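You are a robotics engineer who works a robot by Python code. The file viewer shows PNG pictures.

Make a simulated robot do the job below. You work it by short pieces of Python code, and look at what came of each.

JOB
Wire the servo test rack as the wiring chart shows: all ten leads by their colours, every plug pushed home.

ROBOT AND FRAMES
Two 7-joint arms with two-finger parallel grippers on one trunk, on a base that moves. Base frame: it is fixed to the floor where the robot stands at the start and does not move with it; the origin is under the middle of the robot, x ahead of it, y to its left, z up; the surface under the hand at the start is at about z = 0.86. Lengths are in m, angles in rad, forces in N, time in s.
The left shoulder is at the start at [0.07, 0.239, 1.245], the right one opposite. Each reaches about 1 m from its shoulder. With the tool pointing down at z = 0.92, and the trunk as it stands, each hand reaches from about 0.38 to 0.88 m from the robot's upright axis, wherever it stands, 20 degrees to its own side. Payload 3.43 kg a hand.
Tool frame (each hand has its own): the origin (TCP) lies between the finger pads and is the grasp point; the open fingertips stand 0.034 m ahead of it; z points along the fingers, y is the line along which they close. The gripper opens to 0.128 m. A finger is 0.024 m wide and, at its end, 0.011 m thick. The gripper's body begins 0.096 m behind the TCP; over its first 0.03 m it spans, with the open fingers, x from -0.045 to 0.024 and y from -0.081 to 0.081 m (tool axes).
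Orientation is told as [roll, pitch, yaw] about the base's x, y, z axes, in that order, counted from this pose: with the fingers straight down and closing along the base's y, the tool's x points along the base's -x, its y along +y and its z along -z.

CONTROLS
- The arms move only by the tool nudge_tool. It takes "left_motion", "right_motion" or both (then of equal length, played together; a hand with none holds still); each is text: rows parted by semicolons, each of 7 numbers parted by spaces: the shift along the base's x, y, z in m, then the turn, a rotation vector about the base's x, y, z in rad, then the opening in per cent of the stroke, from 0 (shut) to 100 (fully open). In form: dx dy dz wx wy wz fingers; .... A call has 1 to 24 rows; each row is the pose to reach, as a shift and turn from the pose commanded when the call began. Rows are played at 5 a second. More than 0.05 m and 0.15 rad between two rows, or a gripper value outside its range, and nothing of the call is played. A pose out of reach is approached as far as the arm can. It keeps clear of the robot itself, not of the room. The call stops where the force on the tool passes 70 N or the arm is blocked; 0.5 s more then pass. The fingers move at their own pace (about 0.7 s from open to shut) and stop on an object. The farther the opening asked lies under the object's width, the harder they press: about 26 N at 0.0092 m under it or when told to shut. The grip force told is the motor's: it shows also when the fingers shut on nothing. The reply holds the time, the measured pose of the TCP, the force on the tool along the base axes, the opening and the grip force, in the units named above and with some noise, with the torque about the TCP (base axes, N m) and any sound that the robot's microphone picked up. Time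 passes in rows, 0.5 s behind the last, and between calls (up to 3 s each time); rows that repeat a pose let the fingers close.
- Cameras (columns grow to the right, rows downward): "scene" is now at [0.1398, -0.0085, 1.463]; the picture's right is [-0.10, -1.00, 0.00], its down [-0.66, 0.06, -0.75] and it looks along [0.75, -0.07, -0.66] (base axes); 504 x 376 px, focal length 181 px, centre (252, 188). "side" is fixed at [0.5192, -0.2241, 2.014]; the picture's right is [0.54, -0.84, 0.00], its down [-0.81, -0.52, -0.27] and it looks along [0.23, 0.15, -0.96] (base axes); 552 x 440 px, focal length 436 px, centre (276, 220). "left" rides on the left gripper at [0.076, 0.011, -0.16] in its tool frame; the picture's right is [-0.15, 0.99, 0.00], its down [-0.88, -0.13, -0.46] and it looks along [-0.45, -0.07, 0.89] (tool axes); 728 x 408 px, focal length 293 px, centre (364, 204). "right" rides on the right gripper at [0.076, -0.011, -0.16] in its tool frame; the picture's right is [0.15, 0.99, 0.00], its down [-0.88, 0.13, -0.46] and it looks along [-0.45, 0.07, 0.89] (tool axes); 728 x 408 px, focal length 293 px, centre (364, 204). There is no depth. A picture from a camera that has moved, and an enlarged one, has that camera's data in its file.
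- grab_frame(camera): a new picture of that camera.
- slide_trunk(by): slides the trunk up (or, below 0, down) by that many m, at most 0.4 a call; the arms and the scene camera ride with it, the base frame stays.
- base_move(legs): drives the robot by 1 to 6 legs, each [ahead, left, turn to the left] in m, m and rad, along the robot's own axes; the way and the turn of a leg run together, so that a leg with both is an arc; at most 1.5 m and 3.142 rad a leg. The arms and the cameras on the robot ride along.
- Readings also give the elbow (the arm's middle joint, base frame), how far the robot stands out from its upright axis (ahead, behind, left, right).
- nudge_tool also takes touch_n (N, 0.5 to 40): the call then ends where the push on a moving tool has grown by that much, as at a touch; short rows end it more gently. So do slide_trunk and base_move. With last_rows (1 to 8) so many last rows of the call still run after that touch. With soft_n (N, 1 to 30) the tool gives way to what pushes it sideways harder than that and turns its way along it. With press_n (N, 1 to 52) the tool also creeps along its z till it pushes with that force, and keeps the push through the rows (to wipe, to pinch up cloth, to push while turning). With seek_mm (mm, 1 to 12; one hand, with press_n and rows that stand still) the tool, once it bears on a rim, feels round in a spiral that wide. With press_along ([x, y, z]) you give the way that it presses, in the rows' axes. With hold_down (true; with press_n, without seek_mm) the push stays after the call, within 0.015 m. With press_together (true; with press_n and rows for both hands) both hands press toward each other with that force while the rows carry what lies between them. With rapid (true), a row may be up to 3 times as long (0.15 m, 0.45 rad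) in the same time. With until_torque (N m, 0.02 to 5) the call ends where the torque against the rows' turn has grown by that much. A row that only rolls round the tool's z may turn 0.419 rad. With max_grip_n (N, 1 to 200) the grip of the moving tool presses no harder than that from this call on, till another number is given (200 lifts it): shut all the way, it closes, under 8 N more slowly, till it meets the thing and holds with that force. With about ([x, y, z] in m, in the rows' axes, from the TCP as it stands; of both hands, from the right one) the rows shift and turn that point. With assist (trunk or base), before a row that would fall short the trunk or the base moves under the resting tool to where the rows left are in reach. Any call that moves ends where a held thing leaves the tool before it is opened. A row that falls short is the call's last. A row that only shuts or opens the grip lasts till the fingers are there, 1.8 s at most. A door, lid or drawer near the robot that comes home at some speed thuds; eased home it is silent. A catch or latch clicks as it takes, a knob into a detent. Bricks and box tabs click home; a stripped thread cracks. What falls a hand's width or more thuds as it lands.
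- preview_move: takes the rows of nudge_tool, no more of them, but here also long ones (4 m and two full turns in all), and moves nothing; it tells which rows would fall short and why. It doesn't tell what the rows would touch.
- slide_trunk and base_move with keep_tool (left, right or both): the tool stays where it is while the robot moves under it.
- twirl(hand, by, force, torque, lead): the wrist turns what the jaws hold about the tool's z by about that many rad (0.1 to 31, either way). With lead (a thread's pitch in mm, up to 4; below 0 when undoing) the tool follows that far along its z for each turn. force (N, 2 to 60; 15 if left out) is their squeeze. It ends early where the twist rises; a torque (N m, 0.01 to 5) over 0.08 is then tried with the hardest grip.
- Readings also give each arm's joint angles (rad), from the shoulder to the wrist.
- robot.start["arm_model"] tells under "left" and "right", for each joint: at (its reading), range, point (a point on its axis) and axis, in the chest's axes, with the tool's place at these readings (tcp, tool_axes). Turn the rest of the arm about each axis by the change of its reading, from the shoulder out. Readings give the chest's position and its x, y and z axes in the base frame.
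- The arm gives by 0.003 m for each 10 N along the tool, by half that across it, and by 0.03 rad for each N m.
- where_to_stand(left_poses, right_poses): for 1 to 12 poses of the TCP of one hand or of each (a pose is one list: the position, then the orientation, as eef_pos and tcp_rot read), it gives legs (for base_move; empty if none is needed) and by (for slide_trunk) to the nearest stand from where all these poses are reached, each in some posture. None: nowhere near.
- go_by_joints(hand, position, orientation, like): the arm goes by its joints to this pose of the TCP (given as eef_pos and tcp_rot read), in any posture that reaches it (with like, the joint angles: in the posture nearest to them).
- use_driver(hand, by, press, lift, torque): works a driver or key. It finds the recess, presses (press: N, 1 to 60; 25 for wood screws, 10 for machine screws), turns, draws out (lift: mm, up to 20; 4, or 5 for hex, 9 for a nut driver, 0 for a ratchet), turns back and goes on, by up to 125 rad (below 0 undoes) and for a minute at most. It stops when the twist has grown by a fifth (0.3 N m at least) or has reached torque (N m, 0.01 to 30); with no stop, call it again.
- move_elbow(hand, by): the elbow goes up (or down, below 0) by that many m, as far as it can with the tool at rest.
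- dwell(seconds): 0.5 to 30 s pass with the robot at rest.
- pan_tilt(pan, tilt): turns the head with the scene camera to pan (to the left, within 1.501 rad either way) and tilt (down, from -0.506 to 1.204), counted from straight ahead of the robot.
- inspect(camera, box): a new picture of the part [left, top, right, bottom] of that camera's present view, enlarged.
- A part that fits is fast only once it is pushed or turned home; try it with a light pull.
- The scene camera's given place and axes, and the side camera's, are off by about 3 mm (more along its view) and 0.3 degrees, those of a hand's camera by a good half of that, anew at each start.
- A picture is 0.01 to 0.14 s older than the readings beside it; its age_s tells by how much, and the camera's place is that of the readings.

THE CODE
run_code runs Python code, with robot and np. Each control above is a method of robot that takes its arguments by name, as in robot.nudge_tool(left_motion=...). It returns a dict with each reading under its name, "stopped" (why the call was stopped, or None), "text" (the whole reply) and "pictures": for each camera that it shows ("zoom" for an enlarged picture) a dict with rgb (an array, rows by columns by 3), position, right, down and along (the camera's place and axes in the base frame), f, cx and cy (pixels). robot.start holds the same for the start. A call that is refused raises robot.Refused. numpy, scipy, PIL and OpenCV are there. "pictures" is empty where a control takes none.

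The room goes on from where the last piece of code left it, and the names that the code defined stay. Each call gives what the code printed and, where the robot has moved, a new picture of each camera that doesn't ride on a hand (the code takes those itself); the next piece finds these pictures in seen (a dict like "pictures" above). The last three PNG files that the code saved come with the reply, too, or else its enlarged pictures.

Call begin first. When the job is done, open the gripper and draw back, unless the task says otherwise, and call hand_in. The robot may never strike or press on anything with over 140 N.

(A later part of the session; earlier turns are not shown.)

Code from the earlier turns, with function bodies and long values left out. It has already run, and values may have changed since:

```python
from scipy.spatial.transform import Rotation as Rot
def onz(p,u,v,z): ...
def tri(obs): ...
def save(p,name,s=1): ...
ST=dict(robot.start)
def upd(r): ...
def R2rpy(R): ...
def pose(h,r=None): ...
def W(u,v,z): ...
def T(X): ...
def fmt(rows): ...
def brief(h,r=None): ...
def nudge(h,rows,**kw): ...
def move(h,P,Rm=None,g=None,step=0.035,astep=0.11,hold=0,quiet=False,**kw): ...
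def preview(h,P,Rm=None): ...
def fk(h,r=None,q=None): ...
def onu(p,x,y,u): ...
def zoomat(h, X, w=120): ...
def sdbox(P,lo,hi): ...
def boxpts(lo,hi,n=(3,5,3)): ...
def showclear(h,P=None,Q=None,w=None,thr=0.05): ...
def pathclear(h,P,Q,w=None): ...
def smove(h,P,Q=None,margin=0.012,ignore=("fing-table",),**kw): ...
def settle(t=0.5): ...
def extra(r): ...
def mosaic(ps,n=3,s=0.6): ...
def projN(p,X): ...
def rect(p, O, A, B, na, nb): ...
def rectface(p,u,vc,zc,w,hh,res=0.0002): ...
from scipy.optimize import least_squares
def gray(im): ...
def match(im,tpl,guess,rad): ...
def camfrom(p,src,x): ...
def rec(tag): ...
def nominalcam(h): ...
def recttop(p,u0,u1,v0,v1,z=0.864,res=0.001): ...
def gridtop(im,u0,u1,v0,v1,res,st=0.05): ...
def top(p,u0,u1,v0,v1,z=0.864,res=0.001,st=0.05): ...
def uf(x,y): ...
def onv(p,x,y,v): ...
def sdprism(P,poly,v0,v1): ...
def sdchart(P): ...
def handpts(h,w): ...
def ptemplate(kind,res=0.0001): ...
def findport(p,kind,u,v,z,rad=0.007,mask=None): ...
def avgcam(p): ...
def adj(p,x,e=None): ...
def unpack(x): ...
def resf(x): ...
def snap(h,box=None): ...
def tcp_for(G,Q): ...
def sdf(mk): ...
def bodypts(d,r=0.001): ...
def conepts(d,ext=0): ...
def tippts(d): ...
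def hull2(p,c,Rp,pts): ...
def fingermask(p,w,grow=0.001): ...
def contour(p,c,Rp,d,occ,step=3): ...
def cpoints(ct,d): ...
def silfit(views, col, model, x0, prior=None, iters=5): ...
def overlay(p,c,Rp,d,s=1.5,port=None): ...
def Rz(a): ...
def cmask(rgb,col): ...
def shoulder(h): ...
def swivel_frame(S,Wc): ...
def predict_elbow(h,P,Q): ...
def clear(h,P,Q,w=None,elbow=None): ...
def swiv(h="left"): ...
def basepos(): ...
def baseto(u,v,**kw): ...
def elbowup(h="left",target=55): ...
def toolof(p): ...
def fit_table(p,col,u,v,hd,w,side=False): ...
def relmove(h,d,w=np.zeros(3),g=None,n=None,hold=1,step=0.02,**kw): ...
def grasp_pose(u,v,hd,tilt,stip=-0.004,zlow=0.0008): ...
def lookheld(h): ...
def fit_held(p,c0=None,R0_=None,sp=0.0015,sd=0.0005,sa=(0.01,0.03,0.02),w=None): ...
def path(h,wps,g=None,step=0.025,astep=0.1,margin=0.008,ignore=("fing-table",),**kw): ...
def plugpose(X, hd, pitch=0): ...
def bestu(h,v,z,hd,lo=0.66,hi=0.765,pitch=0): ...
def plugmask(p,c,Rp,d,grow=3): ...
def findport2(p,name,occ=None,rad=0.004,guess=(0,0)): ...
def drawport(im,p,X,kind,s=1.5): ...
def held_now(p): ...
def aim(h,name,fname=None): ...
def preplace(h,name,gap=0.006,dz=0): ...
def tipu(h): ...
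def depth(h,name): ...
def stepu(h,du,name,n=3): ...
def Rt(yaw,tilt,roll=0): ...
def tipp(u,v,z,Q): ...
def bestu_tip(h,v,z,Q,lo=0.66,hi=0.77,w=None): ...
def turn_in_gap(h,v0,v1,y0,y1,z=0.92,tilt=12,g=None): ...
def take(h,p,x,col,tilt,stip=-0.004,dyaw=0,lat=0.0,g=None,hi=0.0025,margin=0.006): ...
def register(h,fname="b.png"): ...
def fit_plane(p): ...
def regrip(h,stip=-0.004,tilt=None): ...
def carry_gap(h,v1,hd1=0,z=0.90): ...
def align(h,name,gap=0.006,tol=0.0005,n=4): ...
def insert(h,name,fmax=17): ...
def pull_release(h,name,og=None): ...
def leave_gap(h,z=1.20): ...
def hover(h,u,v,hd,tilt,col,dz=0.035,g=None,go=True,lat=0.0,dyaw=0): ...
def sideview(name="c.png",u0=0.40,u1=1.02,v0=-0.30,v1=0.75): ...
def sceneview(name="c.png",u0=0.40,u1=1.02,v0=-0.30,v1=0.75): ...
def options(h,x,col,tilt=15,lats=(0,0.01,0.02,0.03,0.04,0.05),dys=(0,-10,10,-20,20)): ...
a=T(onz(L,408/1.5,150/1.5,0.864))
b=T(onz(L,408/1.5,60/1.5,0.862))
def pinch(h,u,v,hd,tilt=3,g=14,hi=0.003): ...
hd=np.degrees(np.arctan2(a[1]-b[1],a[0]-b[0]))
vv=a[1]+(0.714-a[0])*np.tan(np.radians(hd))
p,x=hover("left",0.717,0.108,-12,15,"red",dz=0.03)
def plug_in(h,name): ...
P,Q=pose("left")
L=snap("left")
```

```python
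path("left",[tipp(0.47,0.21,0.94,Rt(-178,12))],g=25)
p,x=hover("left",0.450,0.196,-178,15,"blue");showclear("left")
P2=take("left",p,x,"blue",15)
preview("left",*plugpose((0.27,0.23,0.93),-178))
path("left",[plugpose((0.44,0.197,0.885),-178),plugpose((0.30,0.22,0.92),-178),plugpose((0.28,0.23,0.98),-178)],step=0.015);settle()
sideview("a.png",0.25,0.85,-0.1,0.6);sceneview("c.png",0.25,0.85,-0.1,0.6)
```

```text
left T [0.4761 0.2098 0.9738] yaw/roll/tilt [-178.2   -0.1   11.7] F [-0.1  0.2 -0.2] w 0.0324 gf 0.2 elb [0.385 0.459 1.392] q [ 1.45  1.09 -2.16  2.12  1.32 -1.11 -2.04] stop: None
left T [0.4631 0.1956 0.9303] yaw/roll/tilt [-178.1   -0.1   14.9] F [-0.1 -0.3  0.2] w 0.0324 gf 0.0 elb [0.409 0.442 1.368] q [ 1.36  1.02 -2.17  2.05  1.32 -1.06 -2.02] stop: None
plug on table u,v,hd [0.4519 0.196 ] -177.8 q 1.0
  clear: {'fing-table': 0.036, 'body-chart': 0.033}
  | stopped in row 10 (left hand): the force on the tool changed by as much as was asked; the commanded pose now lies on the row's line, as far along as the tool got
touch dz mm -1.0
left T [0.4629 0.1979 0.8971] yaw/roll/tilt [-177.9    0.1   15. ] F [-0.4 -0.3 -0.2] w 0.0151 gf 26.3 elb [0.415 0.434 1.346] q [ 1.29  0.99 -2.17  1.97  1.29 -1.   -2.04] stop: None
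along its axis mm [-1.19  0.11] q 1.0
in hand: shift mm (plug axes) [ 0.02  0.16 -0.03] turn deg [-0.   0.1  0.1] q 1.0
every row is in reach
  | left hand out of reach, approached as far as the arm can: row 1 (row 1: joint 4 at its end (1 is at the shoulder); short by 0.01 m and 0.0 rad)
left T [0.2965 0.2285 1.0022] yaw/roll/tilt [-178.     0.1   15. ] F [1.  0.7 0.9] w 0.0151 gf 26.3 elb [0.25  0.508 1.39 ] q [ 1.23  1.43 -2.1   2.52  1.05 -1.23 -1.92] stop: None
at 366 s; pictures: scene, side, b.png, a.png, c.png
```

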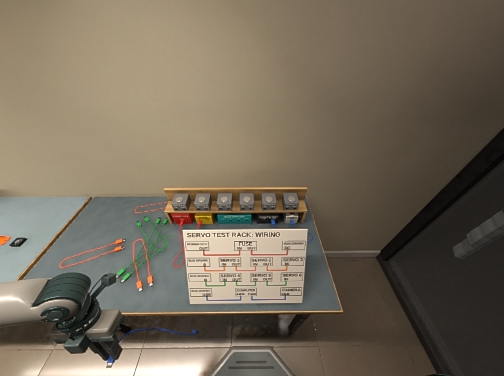

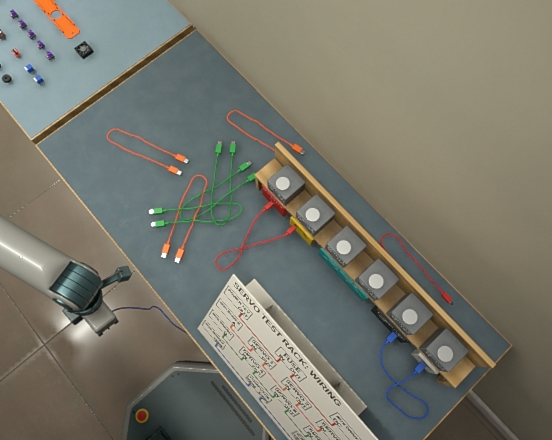

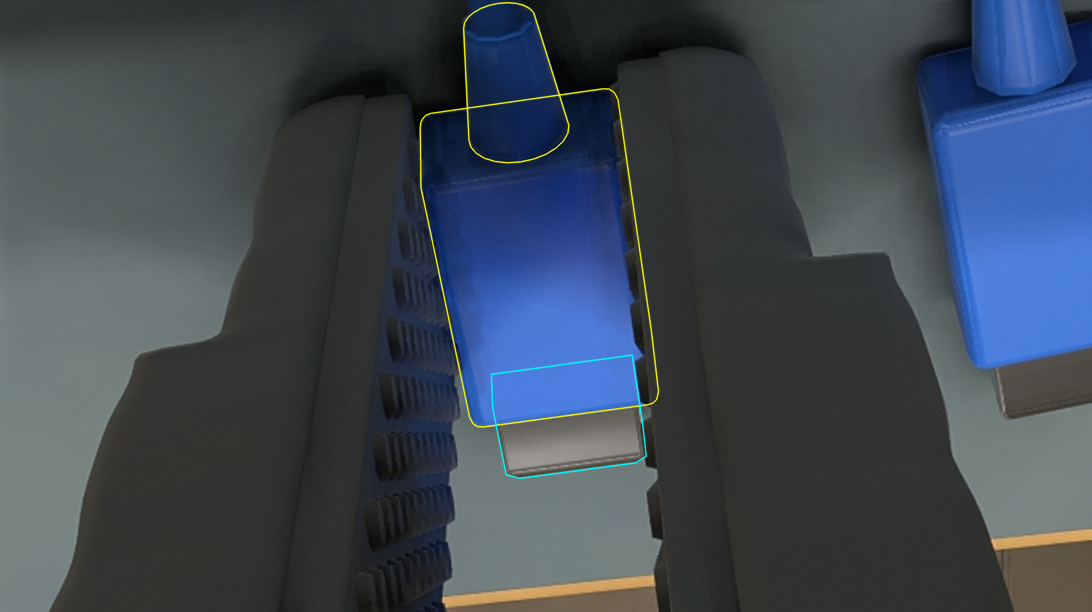

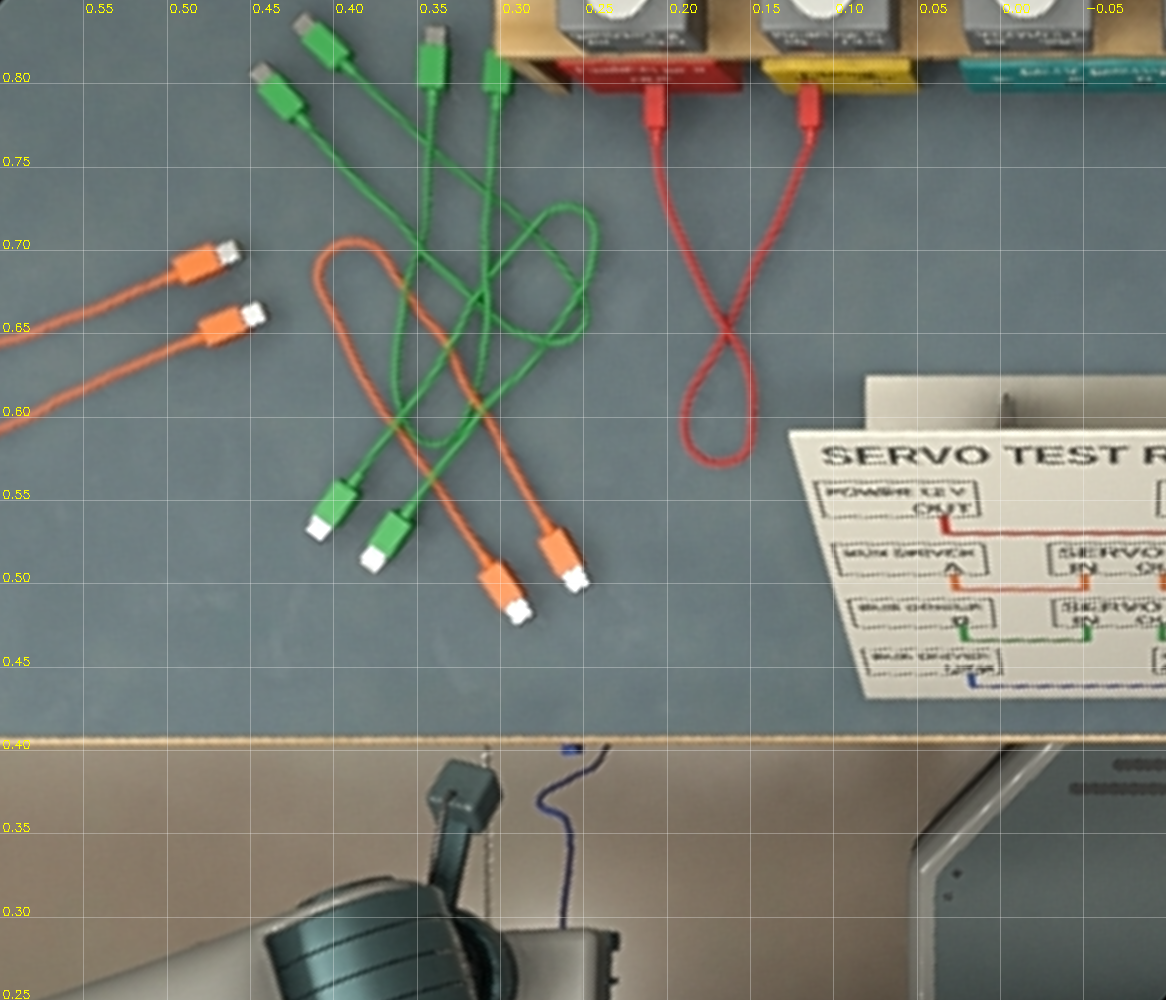

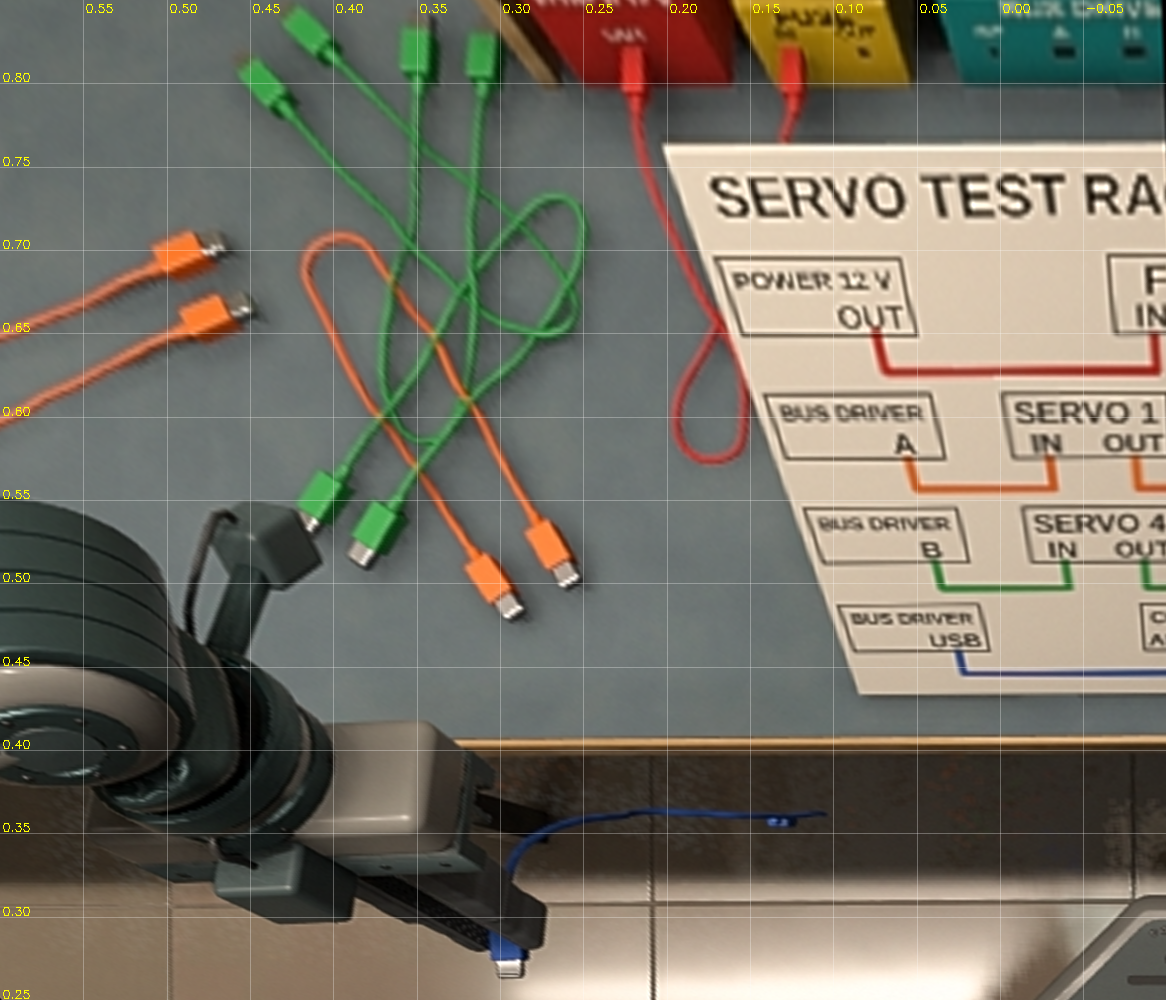

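```python
for X,hd in [((0.30,0.40,1.0),-178),((0.31,0.45,1.36),-178),((0.31,0.45,1.36),-90)]:
    preview("left",*plugpose(X,hd))
path("left",[plugpose((0.29,0.44,0.99),-178)],step=0.02)
path("left",[plugpose((0.29,0.46,1.18),-178),plugpose((0.29,0.48,1.35),-178)],step=0.02);settle(2)
r=upd(robot.pan_tilt(pan=0.7,tilt=0.75))
s=snap("scene");save(s,"a.png",2);save(snap("left"),"b.png",1.5)
```

```text
every row is in reach
left hand would fall short: row 1, 2, 3 (row 1: joint 4 at its end (1 is at the shoulder); short by 0.079 m and 0.0 rad; another posture of the arm reaches the last pose; with assist the robot looks for a place from which the rows are in reach)
left hand would fall short: row 1, 2 (row 1: joint 4 at its end (1 is at the shoulder); short by 0.058 m and 0.192 rad; another posture of the arm reaches the last pose; with assist the robot looks for a place from which the rows are in reach)
left T [0.3019 0.4399 1.0208] yaw/roll/tilt [-178.    -0.2   15.1] F [ 0.5 -0.3  0. ] w 0.0151 gf 25.9 elb [0.097 0.515 1.449] q [ 1.25  1.82 -1.92  2.12  1.37 -1.22 -2.77] stop: None
left T [0.3025 0.4797 1.3834] yaw/roll/tilt [-178.    -0.1   15.2] F [ 0.1 -0.1 -0.8] w 0.0151 gf 25.8 elb [0.03  0.48  1.548] q [ 1.03  2.05 -0.78  2.02  1.96 -1.99 -3.  ] stop: None
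at 383 s; pictures: scene, side, a.png, b.png
```

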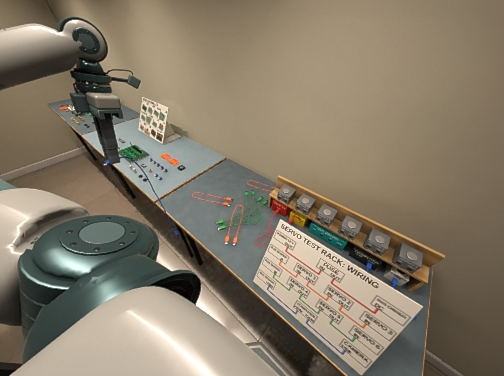

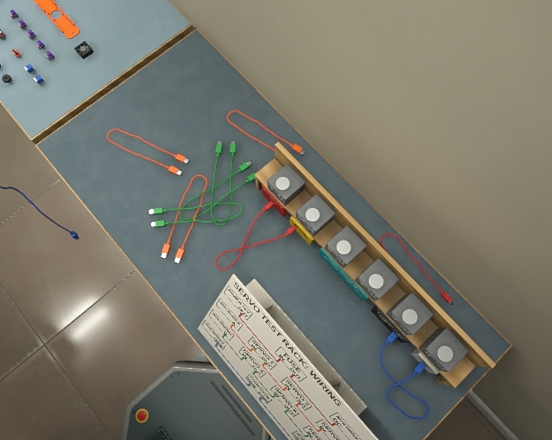

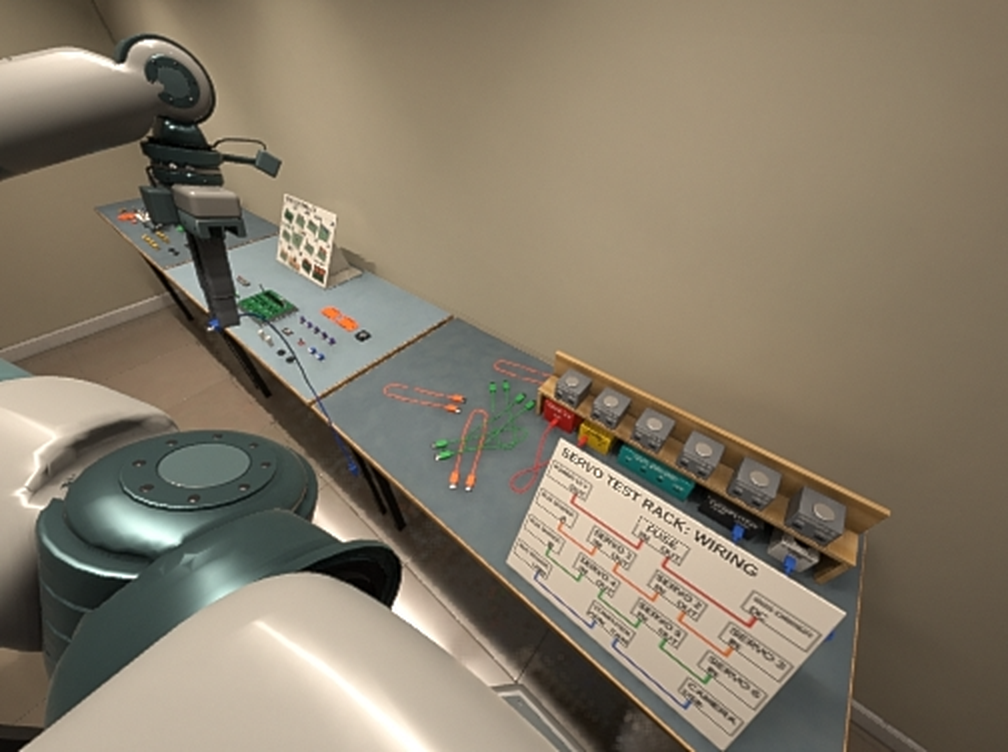

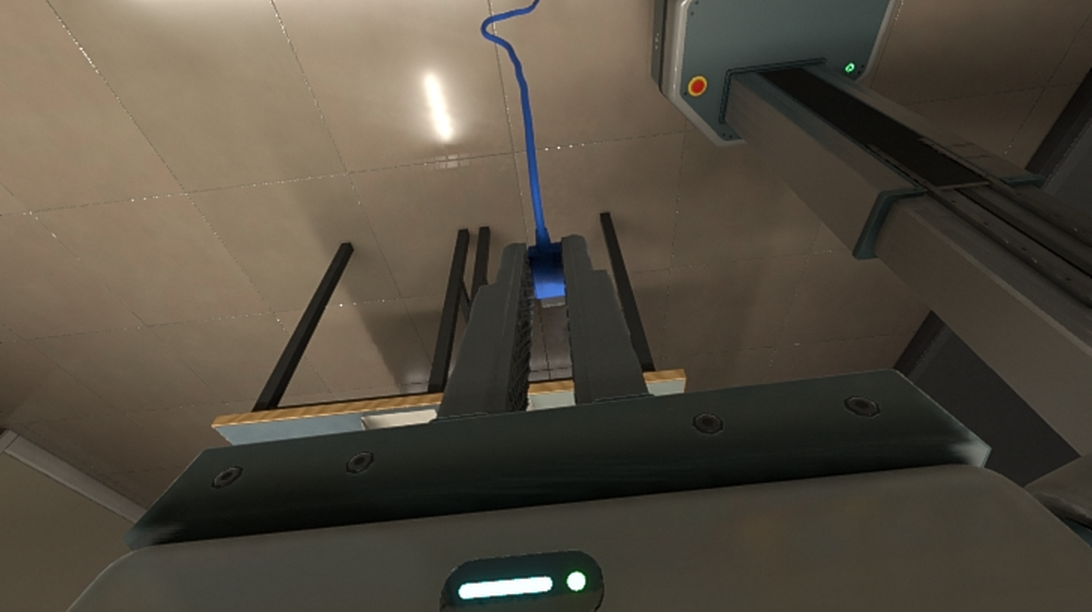

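```python
X,e=tri([(seen["side"],75,235),(s,176.5,233.5)]);print(T(X),e)
path("left",[plugpose((0.36,0.47,1.35),-150),plugpose((0.50,0.45,1.35),-90)],step=0.012,astep=0.06);settle(2)
upd(robot.pan_tilt(pan=0.4,tilt=0.75))
s=snap("scene");save(s,"a.png",2);sd=snap("side");save(sd,"b.png",2)
```

```text
[0.3485 0.4628 0.9346] [array([-1.8, -0.4]), array([1. , 0.3])]
left T [0.5007 0.4618 1.3826] yaw/roll/tilt [-90.1  -0.1  15.3] F [ 0.2 -0.4 -0.3] w 0.0151 gf 25.9 elb [0.163 0.478 1.618] q [ 0.21  2.03 -0.27  1.65  2.28 -1.52 -1.63] stop: None
at 394 s; pictures: scene, side, a.png, b.png
```

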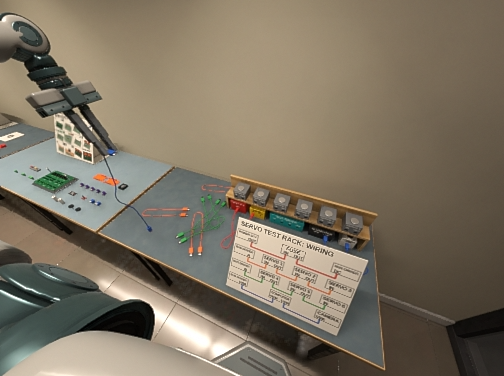

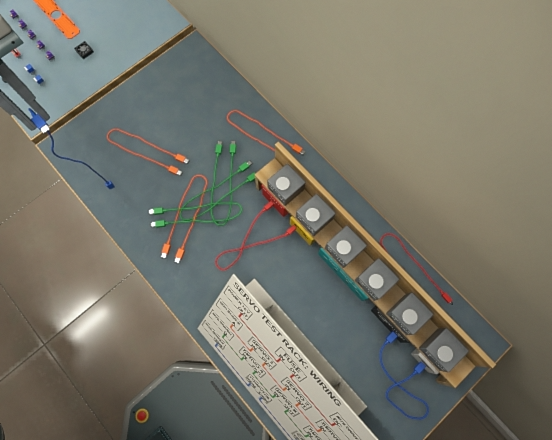

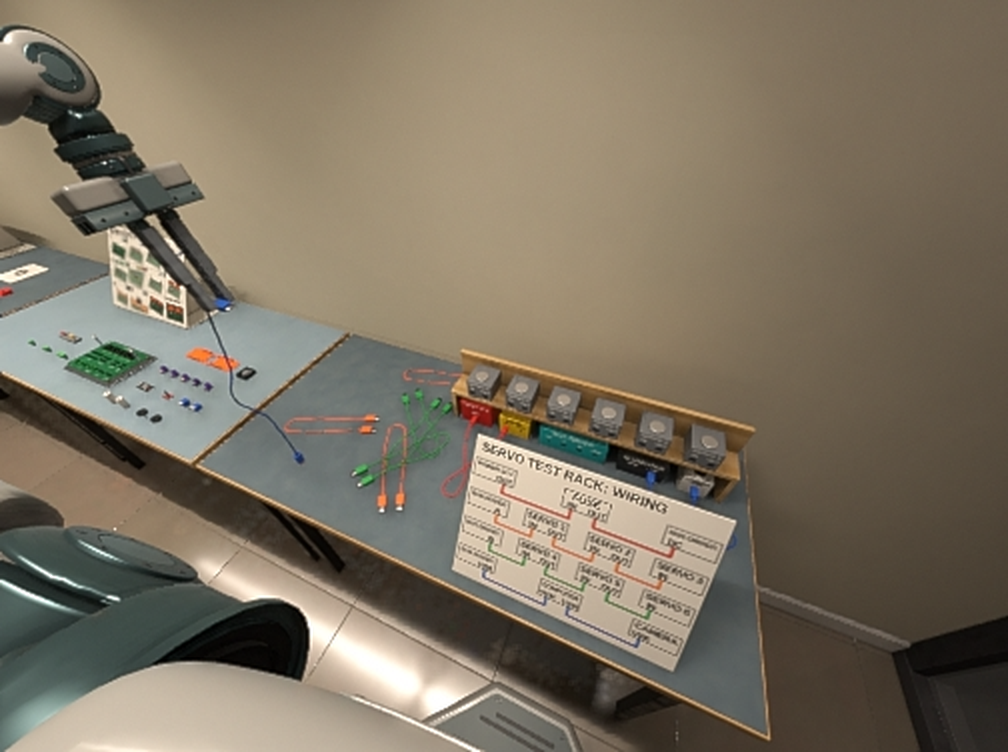

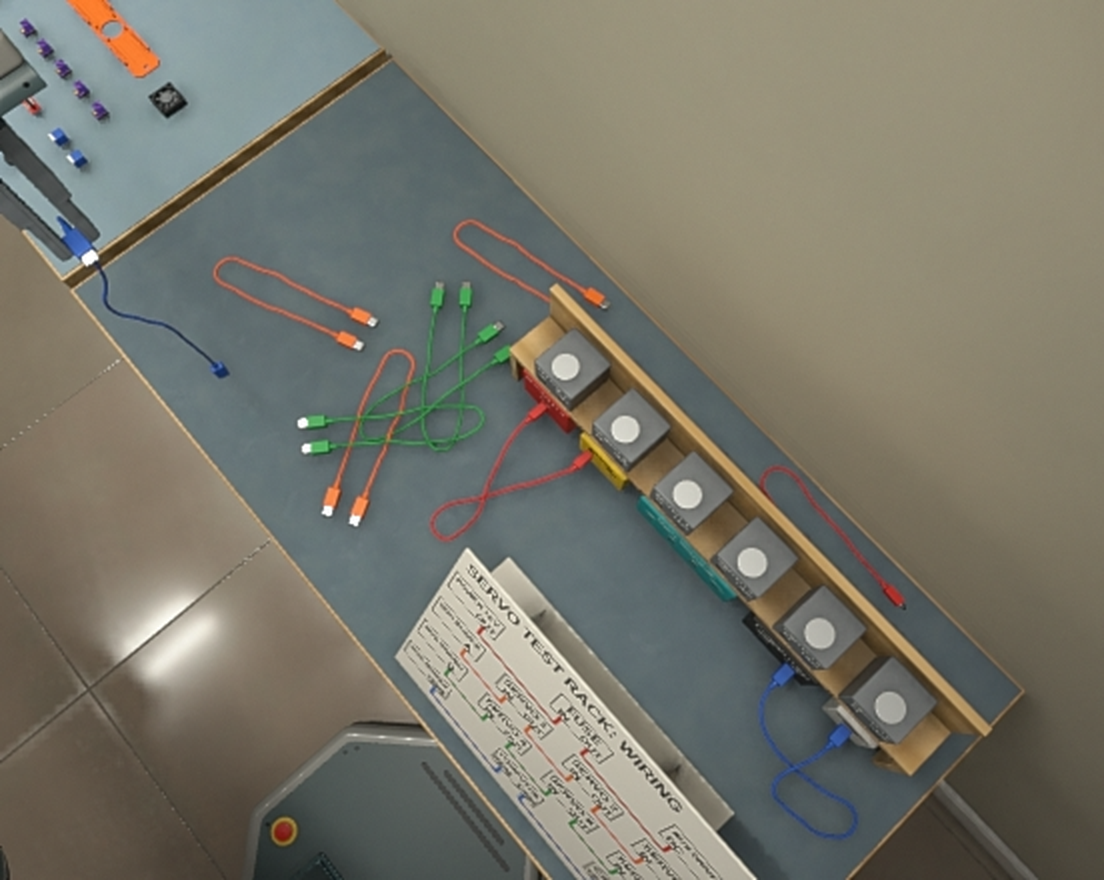

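```python
X,e=tri([(sd,110,185),(s,150,229)]);print(T(X),e)
wp=[plugpose((0.66,0.33,1.35),-90),plugpose((0.69,0.15,1.35),-90),plugpose((0.69,0.02,1.35),-90)]
for w_ in wp: preview("left",*w_)
path("left",wp,step=0.012,astep=0.06);settle(2);print(swiv())
upd(robot.pan_tilt(pan=0.15,tilt=0.75))
s=snap("scene");save(s,"a.png",2);sd=snap("side");save(sd,"b.png",2);save(snap("left"),"c.png",1.5)
```

```text
[0.4959 0.5157 0.9272] [array([-0.7, -0.2]), array([0.5, 0. ])]
every row is in reach
every row is in reach
every row is in reach
left T [0.6899 0.0314 1.3803] yaw/roll/tilt [-90.   -0.3  15.4] F [-0.3  0.  -0.6] w 0.0151 gf 26.2 elb [0.445 0.326 1.665] q [-0.82  2.5   0.92  1.75  2.32 -1.16 -0.79] stop: None
61.0
at 411 s; pictures: scene, side, a.png, b.png, c.png
```

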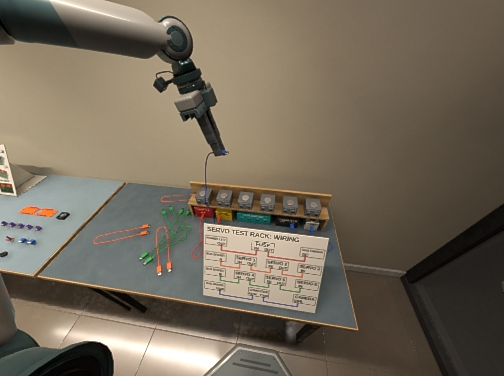

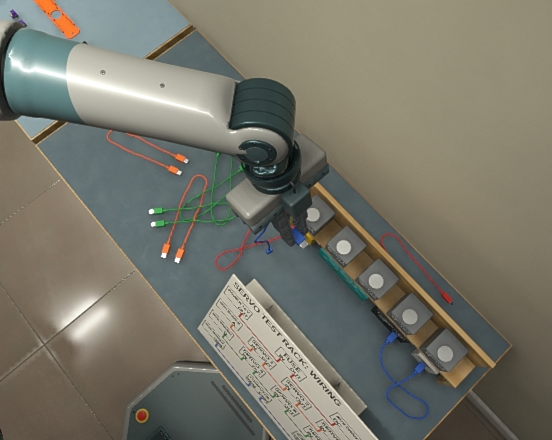

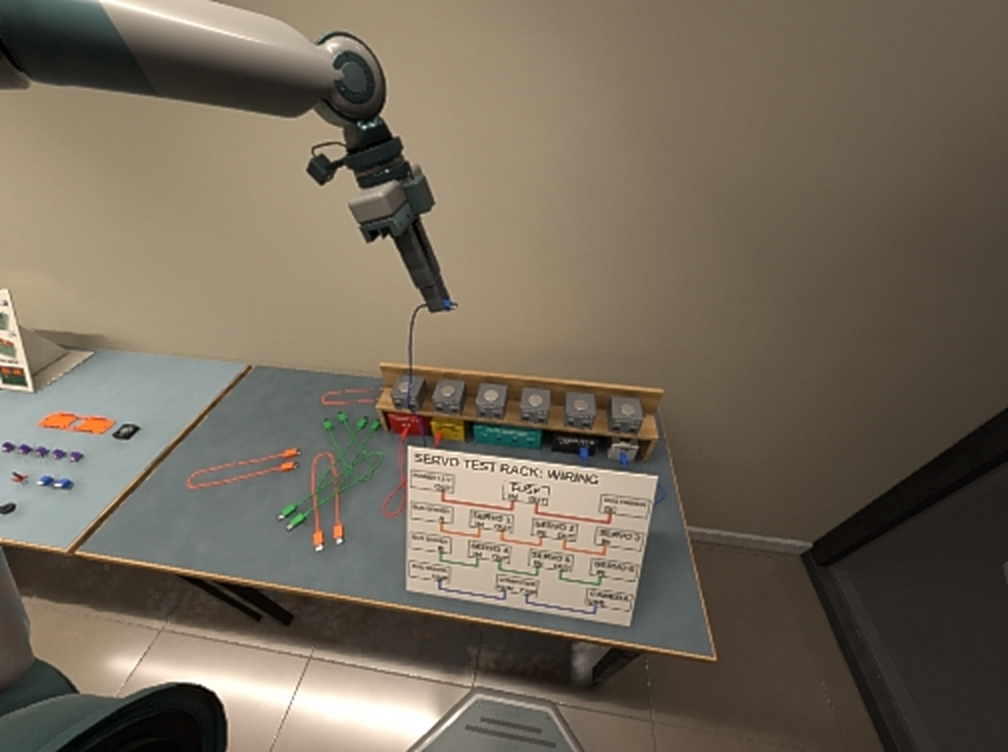

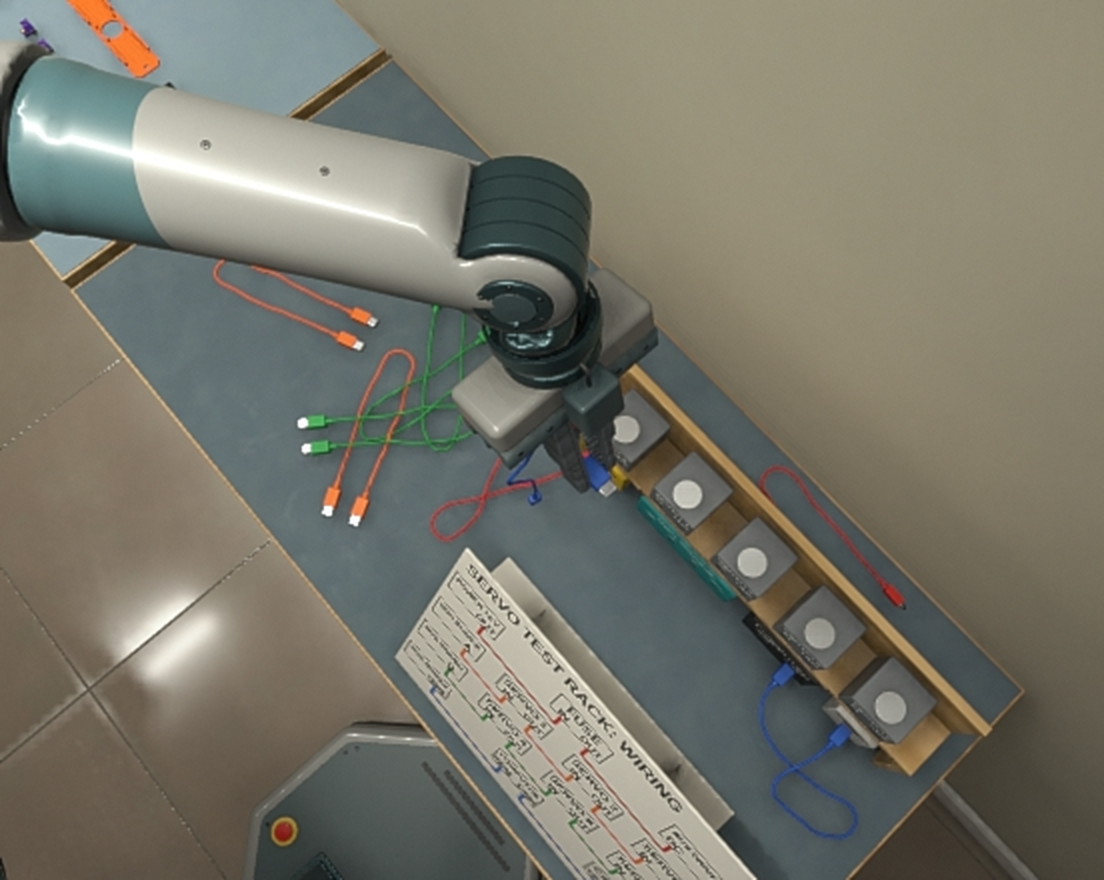

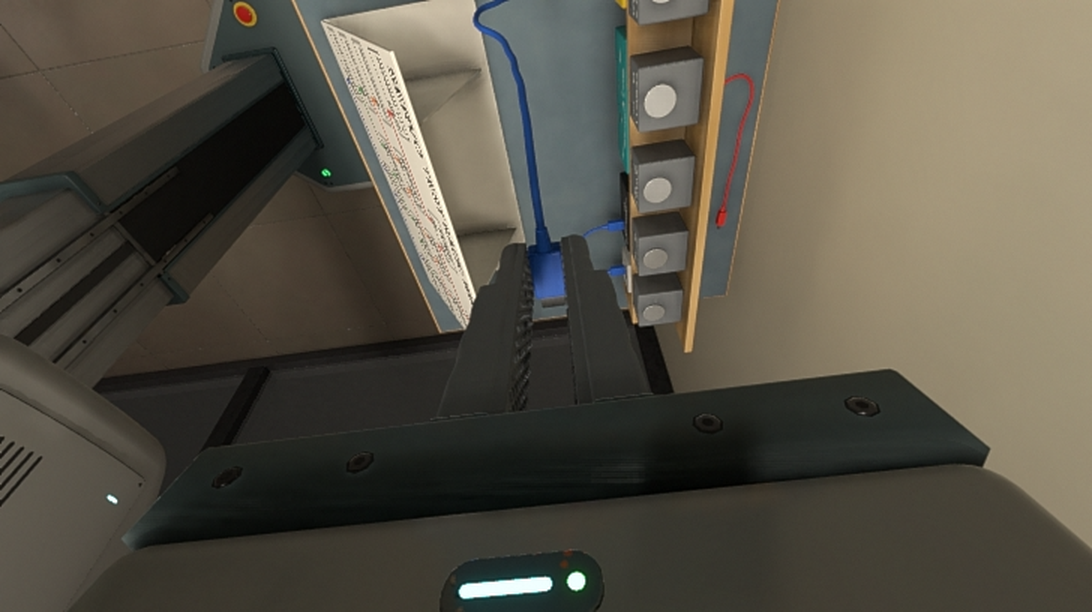

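```python
path("left",[plugpose((0.68,0.25,1.37),-90),plugpose((0.58,0.42,1.38),-90)],step=0.015,astep=0.06);settle(1)
q=np.array(ST["left_joint angles"]);like=q.copy();like[0]+=np.pi;like[1]=np.pi-q[1];like[2]-=np.pi;print(q,like)
P,Q=pose("left")
like=[2.2,1.2,-2.1,1.7,2.0,-1.6,-1.3]
try:
    r=upd(robot.go_by_joints(hand="left",position=list(P),orientation=list(R2rpy(Q)),like=like));extra(r)
except robot.Refused as e: print("refused",e)
settle(2);brief("left");print(swiv())
p=lookheld("left");c,Rr,M=held_now(p);save(overlay(p,*M),"a.png")
```

```text
left T [0.5807 0.4324 1.4126] yaw/roll/tilt [-90.    0.   15.1] F [-0.1  0.4  0.1] w 0.0151 gf 26.3 elb [0.255 0.497 1.545] q [-0.48  1.84  0.75  1.49  2.06 -1.8  -1.39] stop: None
[-0.478  1.838  0.754  1.492  2.065 -1.803 -1.391] [ 2.6636  1.3036 -2.3876  1.492   2.065  -1.803  -1.391 ]
refused it found no way there; nothing moved
left T [0.5806 0.4322 1.4128] yaw/roll/tilt [-90.    0.   15.1] F [-0.6 -0.6 -0.5] w 0.0151 gf 26.1 elb [0.255 0.497 1.545] q [-0.48  1.84  0.75  1.49  2.06 -1.8  -1.39] stop: None
93.2
in hand: shift mm (plug axes) [ 0.01  0.14 -0.03] turn deg [-0.  -0.1 -0. ] q 0.96
at 423 s; pictures: scene, side, a.png
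```

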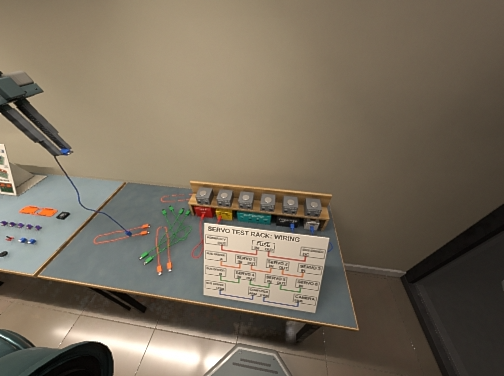

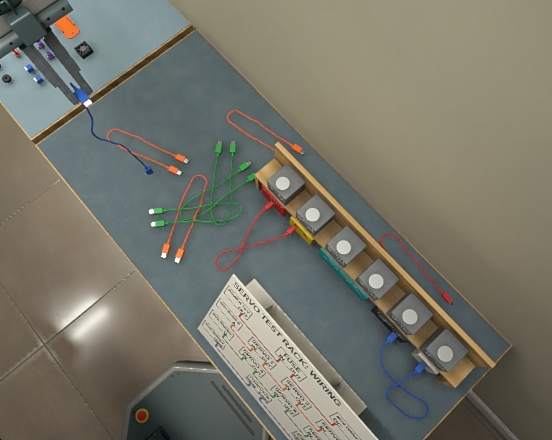

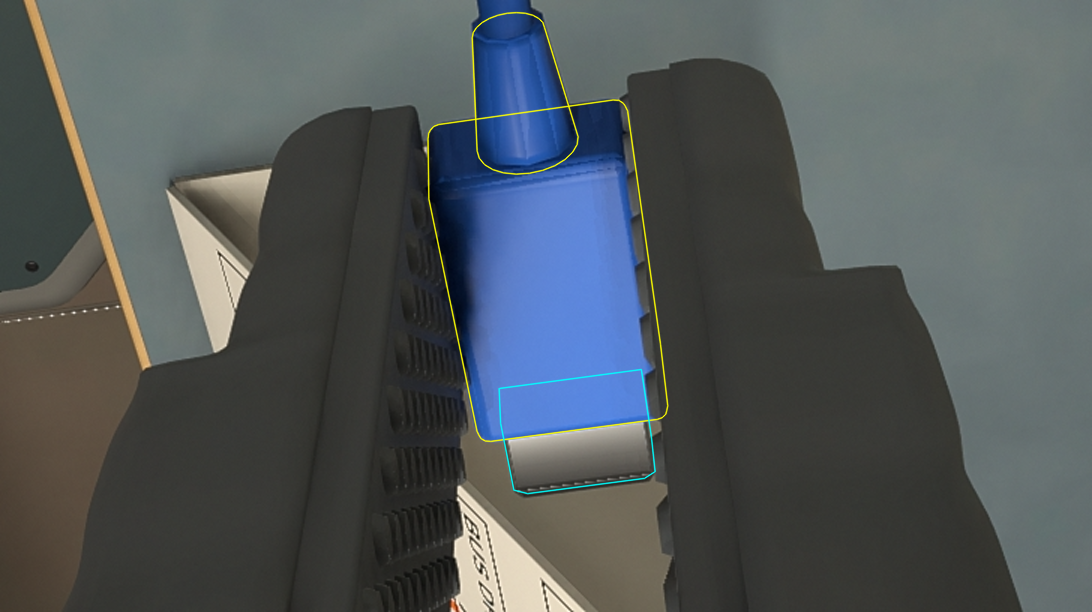

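```python
path("left",[plugpose((0.58,0.42,1.38),-70,-22)],step=0.015,astep=0.06)
r=upd(robot.move_elbow(hand="left",by=-0.075));extra(r);brief("left")
q=np.array(ST["left_joint angles"]);like=q.copy();like[0]+=np.pi;like[1]=np.pi-q[1];like[2]-=np.pi;print(q,like)
for t in np.linspace(0,1,6): print(T(fk("left",q=q+(like-q)*t)[0][-1]))
```

```text
left T [0.5736 0.4407 1.4048] yaw/roll/tilt [-70.    0.1  36.9] F [-0.2 -0.1 -0.2] w 0.0151 gf 25.8 elb [0.211 0.516 1.473] q [-0.41  1.64  0.77  1.45  2.21 -1.71 -1.14] stop: None
  | left hand out of reach, approached as far as the arm can: row 1
left T [0.5738 0.4405 1.4046] yaw/roll/tilt [-69.9  -0.1  36.9] F [ 0.8 -0.2 -0.4] w 0.0151 gf 25.4 elb [0.214 0.517 1.464] q [-0.7   1.62  1.09  1.45  2.19 -1.73 -1.12] stop: None
[-0.696  1.623  1.093  1.449  2.189 -1.733 -1.121] [ 2.4456  1.5186 -2.0486  1.449   2.189  -1.733  -1.121 ]
[0.5682 0.4421 1.4071]
[0.557  0.4543 1.4041]
[0.5542 0.4564 1.396 ]
[0.5597 0.4499 1.3914]
[0.5671 0.4422 1.3955]
[0.5681 0.4421 1.4071]
at 429 s; pictures: scene, side
```

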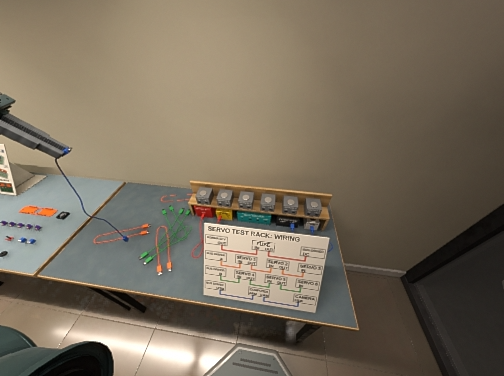

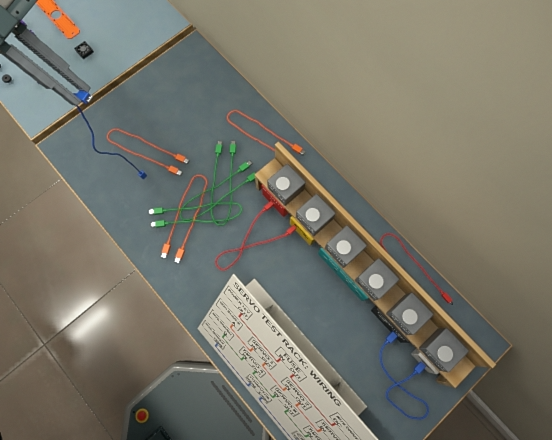

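```python
P,Q=pose("left")
r=upd(robot.go_by_joints(hand="left",position=list(P),orientation=list(R2rpy(Q)),like=[1.9,1.52,-1.5,1.45,2.19,-1.73,-1.12]));extra(r);brief("left")
path("left",[plugpose((0.68,0.27,1.36),-85,-10)],step=0.012,astep=0.06)
path("left",[plugpose((0.69,0.15,1.35),-90),plugpose((0.69,-0.03,1.33),-90)],step=0.012,astep=0.06);settle(2);print(swiv())
sideview("a.png",0.5,0.9,-0.3,0.3)
```

```text
left T [0.5736 0.441  1.404 ] yaw/roll/tilt [-69.7  -0.2  37. ] F [ 0.8  0.1 -0.9] w 0.0151 gf 25.8 elb [0.22  0.515 1.455] q [-1.02  1.62  1.45  1.44  2.17 -1.75 -1.1 ] stop: None
left T [0.6797 0.2855 1.39  ] yaw/roll/tilt [-85.3   0.1  24.9] F [ 0.1 -0.8  0.3] w 0.0151 gf 26.1 elb [0.341 0.462 1.555] q [-0.86  2.02  1.02  1.51  2.25 -1.51 -1.14] stop: None
left T [ 0.6896 -0.0185  1.3617] yaw/roll/tilt [-90.2  -0.1  15.1] F [ 1.  -0.1 -0.8] w 0.0151 gf 25.4 elb [0.479 0.307 1.64 ] q [-0.93  2.55  1.06  1.76  2.22 -1.16 -0.64] stop: None
64.9
at 451 s; pictures: scene, side, a.png
```

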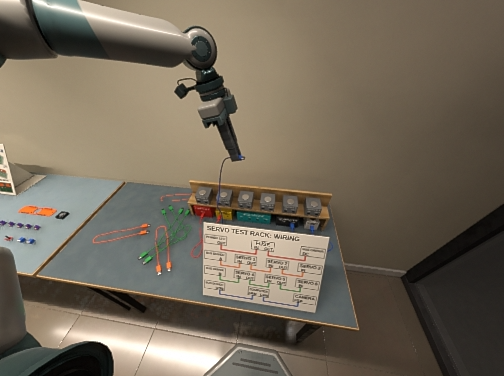

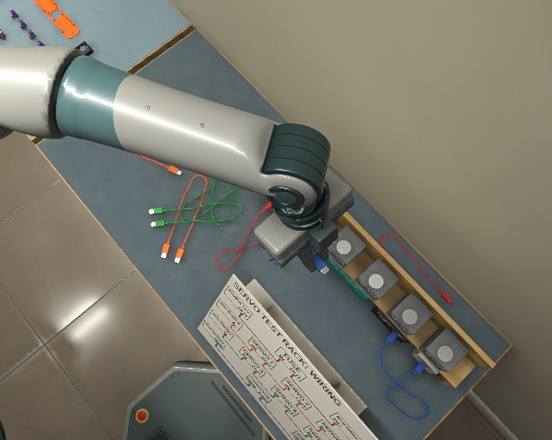

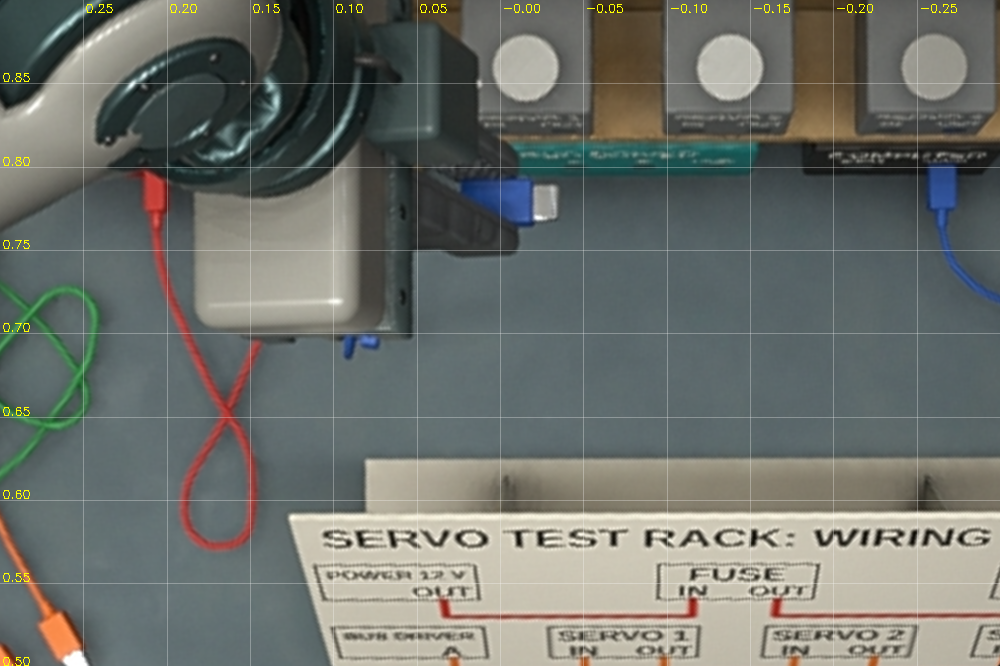

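```python
def ik(h,P,Q,q0,wq=0.002):
    rg=np.array(robot.start["arm_model"][h]["range"]);q0=np.clip(np.array(q0,float),rg[:,0]+0.03,rg[:,1]-0.03)
    def f(q):
        pts,Rm=fk(h,q=q);return np.r_[pts[-1]-P,0.3*Rot.from_matrix(Rm@Q.T).as_rotvec(),wq*(q-q0)]
    s=least_squares(f,q0,bounds=(rg[:,0]+0.02,rg[:,1]-0.02));return s.x,np.linalg.norm(s.fun[:6])
path("left",[plugpose((0.69,0.15,1.36),-90),plugpose((0.68,0.27,1.37),-85,-10),plugpose((0.58,0.42,1.38),-70,-22)],step=0.015,astep=0.06);settle()
Pt,Qt=plugpose((0.68,0.36,1.35),-75,-10)
q=np.array(ST["left_joint angles"]);qt,err=ik("left",Pt,Qt,[1.7,1.15,-1.5,1.5,2.1,-1.6,-1.0]);print(q,qt,err)
for t in np.linspace(0,1,6): print(T(fk("left",q=q+(qt-q)*t)[0][-1]))
try:
    r=upd(robot.go_by_joints(hand="left",position=list(Pt),orientation=list(R2rpy(Qt)),like=list(qt)));extra(r)
except robot.Refused as e: print("refused",e)
brief("left")
```

```text
left T [0.5738 0.4395 1.405 ] yaw/roll/tilt [-69.9   0.   36.8] F [-0.2  0.1  0.1] w 0.0151 gf 26.2 elb [0.213 0.517 1.464] q [-0.62  1.63  1.02  1.45  2.2  -1.73 -1.12] stop: None
[-0.625  1.628  1.021  1.452  2.196 -1.73  -1.119] [ 1.8195  1.2378 -1.4697  1.3758  1.9894 -1.7223 -1.06  ] 4.514783214475662e-06
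[0.5684 0.4413 1.4074]
[0.5575 0.4655 1.3746]
[0.5729 0.4575 1.339 ]
[0.6092 0.4254 1.3224]
[0.6493 0.3901 1.336 ]
[0.6761 0.3765 1.3792]
left T [0.6772 0.3763 1.3793] yaw/roll/tilt [-74.9  -0.1  24.9] F [-0.5 -0.   0.4] w 0.0151 gf 25.6 elb [0.312 0.475 1.55 ] q [-0.76  1.96  0.87  1.38  2.23 -1.52 -1.18] stop: None
at 471 s; pictures: scene, side
```

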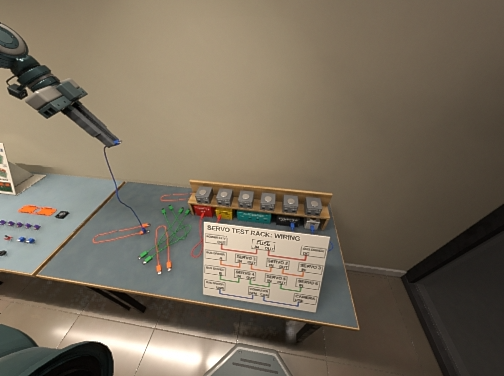

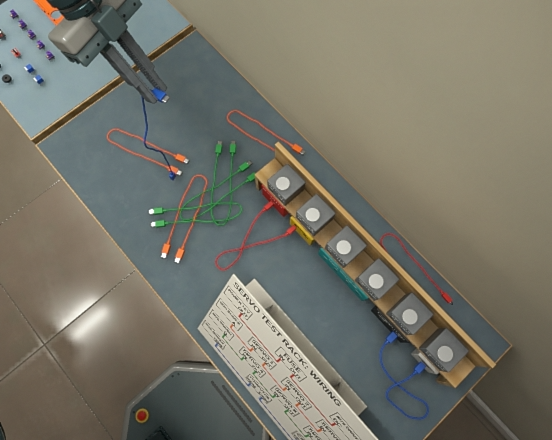

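```python
path("left",[plugpose((0.58,0.42,1.39),-70,-22)],step=0.015,astep=0.06);settle()
Pt,Qt=plugpose((0.61,0.40,1.34),-70,-12)
q=np.array(ST["left_joint angles"]);qt,err=ik("left",Pt,Qt,[1.5,1.42,-1.2,1.5,2.1,-1.7,-1.1]);print(q,qt,err)
for t in np.linspace(0,1,6): print(T(fk("left",q=q+(qt-q)*t)[0][-1]))
try:
    r=upd(robot.go_by_joints(hand="left",position=list(Pt),orientation=list(R2rpy(Qt)),like=[float(a) for a in qt]));extra(r)
except robot.Refused as e: print("refused",e)
brief("left")
```

```text
left T [0.5725 0.4423 1.4148] yaw/roll/tilt [-70.   -0.2  37.3] F [-0.1  0.6 -0.5] w 0.0151 gf 25.6 elb [0.216 0.513 1.472] q [-0.5   1.65  0.91  1.43  2.22 -1.74 -1.12] stop: None
[-0.503  1.646  0.909  1.428  2.218 -1.747 -1.119] [ 1.5809  1.428  -1.1624  1.5175  1.9802 -1.7601 -1.0015] 3.444897768991079e-06
[0.5665 0.4429 1.4168]
[0.5545 0.459  1.3987]
[0.5549 0.4606 1.3774]
[0.5674 0.4494 1.3616]
[0.5863 0.4319 1.3579]
[0.6043 0.417  1.3686]
left T [0.6039 0.4175 1.3677] yaw/roll/tilt [-70.   -0.1  26.9] F [ 0.1 -0.2 -0.1] w 0.0151 gf 25.8 elb [0.233 0.509 1.503] q [-0.47  1.74  0.69  1.53  2.14 -1.58 -1.1 ] stop: None
at 484 s; pictures: scene, side
```

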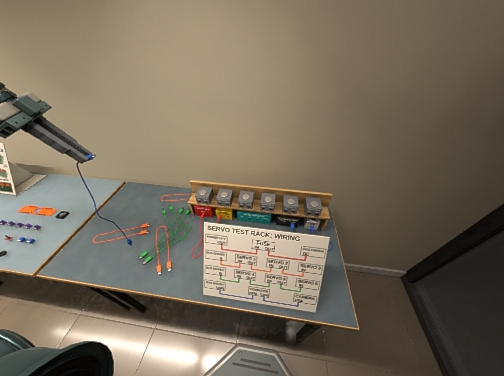

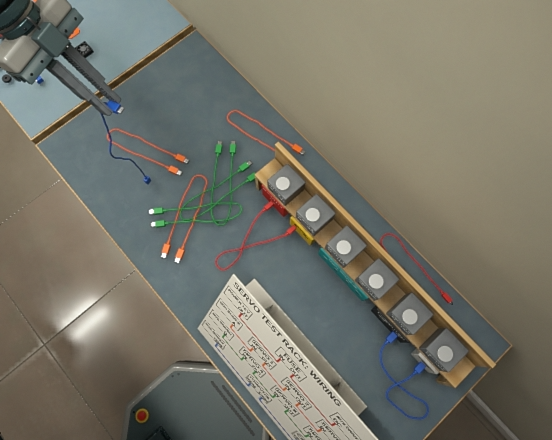

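```python
path("left",[plugpose((0.55,0.42,1.38),-70,-15),plugpose((0.47,0.42,1.38),-70,-22)],step=0.012,astep=0.06)
for i in range(3):
    if ST["left_joint angles"][0]>1.35: break
    r=upd(robot.move_elbow(hand="left",by=-0.025));extra(r);brief("left")
```

```text
left T [0.4628 0.4412 1.4059] yaw/roll/tilt [-70.  -0.  37.] F [-0.1  0.4 -0.6] w 0.0151 gf 25.8 elb [0.165 0.519 1.375] q [-0.35  1.37  1.09  1.67  2.11 -2.01 -0.92] stop: None
  | left hand out of reach, approached as far as the arm can: row 1
left T [0.4631 0.441  1.4061] yaw/roll/tilt [-70.  -0.  37.] F [-1.4  0.5  0.5] w 0.0151 gf 26.2 elb [0.165 0.519 1.375] q [-0.35  1.37  1.09  1.67  2.11 -2.01 -0.92] stop: None
  | left hand out of reach, approached as far as the arm can: row 1
left T [0.4633 0.441  1.4062] yaw/roll/tilt [-70.  -0.  37.] F [ 0.1 -0.1 -1.4] w 0.0151 gf 25.7 elb [0.165 0.519 1.375] q [-0.35  1.37  1.09  1.67  2.11 -2.01 -0.92] stop: None
  | left hand out of reach, approached as far as the arm can: row 1
left T [0.4633 0.441  1.4061] yaw/roll/tilt [-70.  -0.  37.] F [-0.9  0.8 -0.8] w 0.0151 gf 25.9 elb [0.165 0.519 1.375] q [-0.35  1.37  1.09  1.67  2.11 -2.01 -0.92] stop: None
at 491 s; pictures: scene, side
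```

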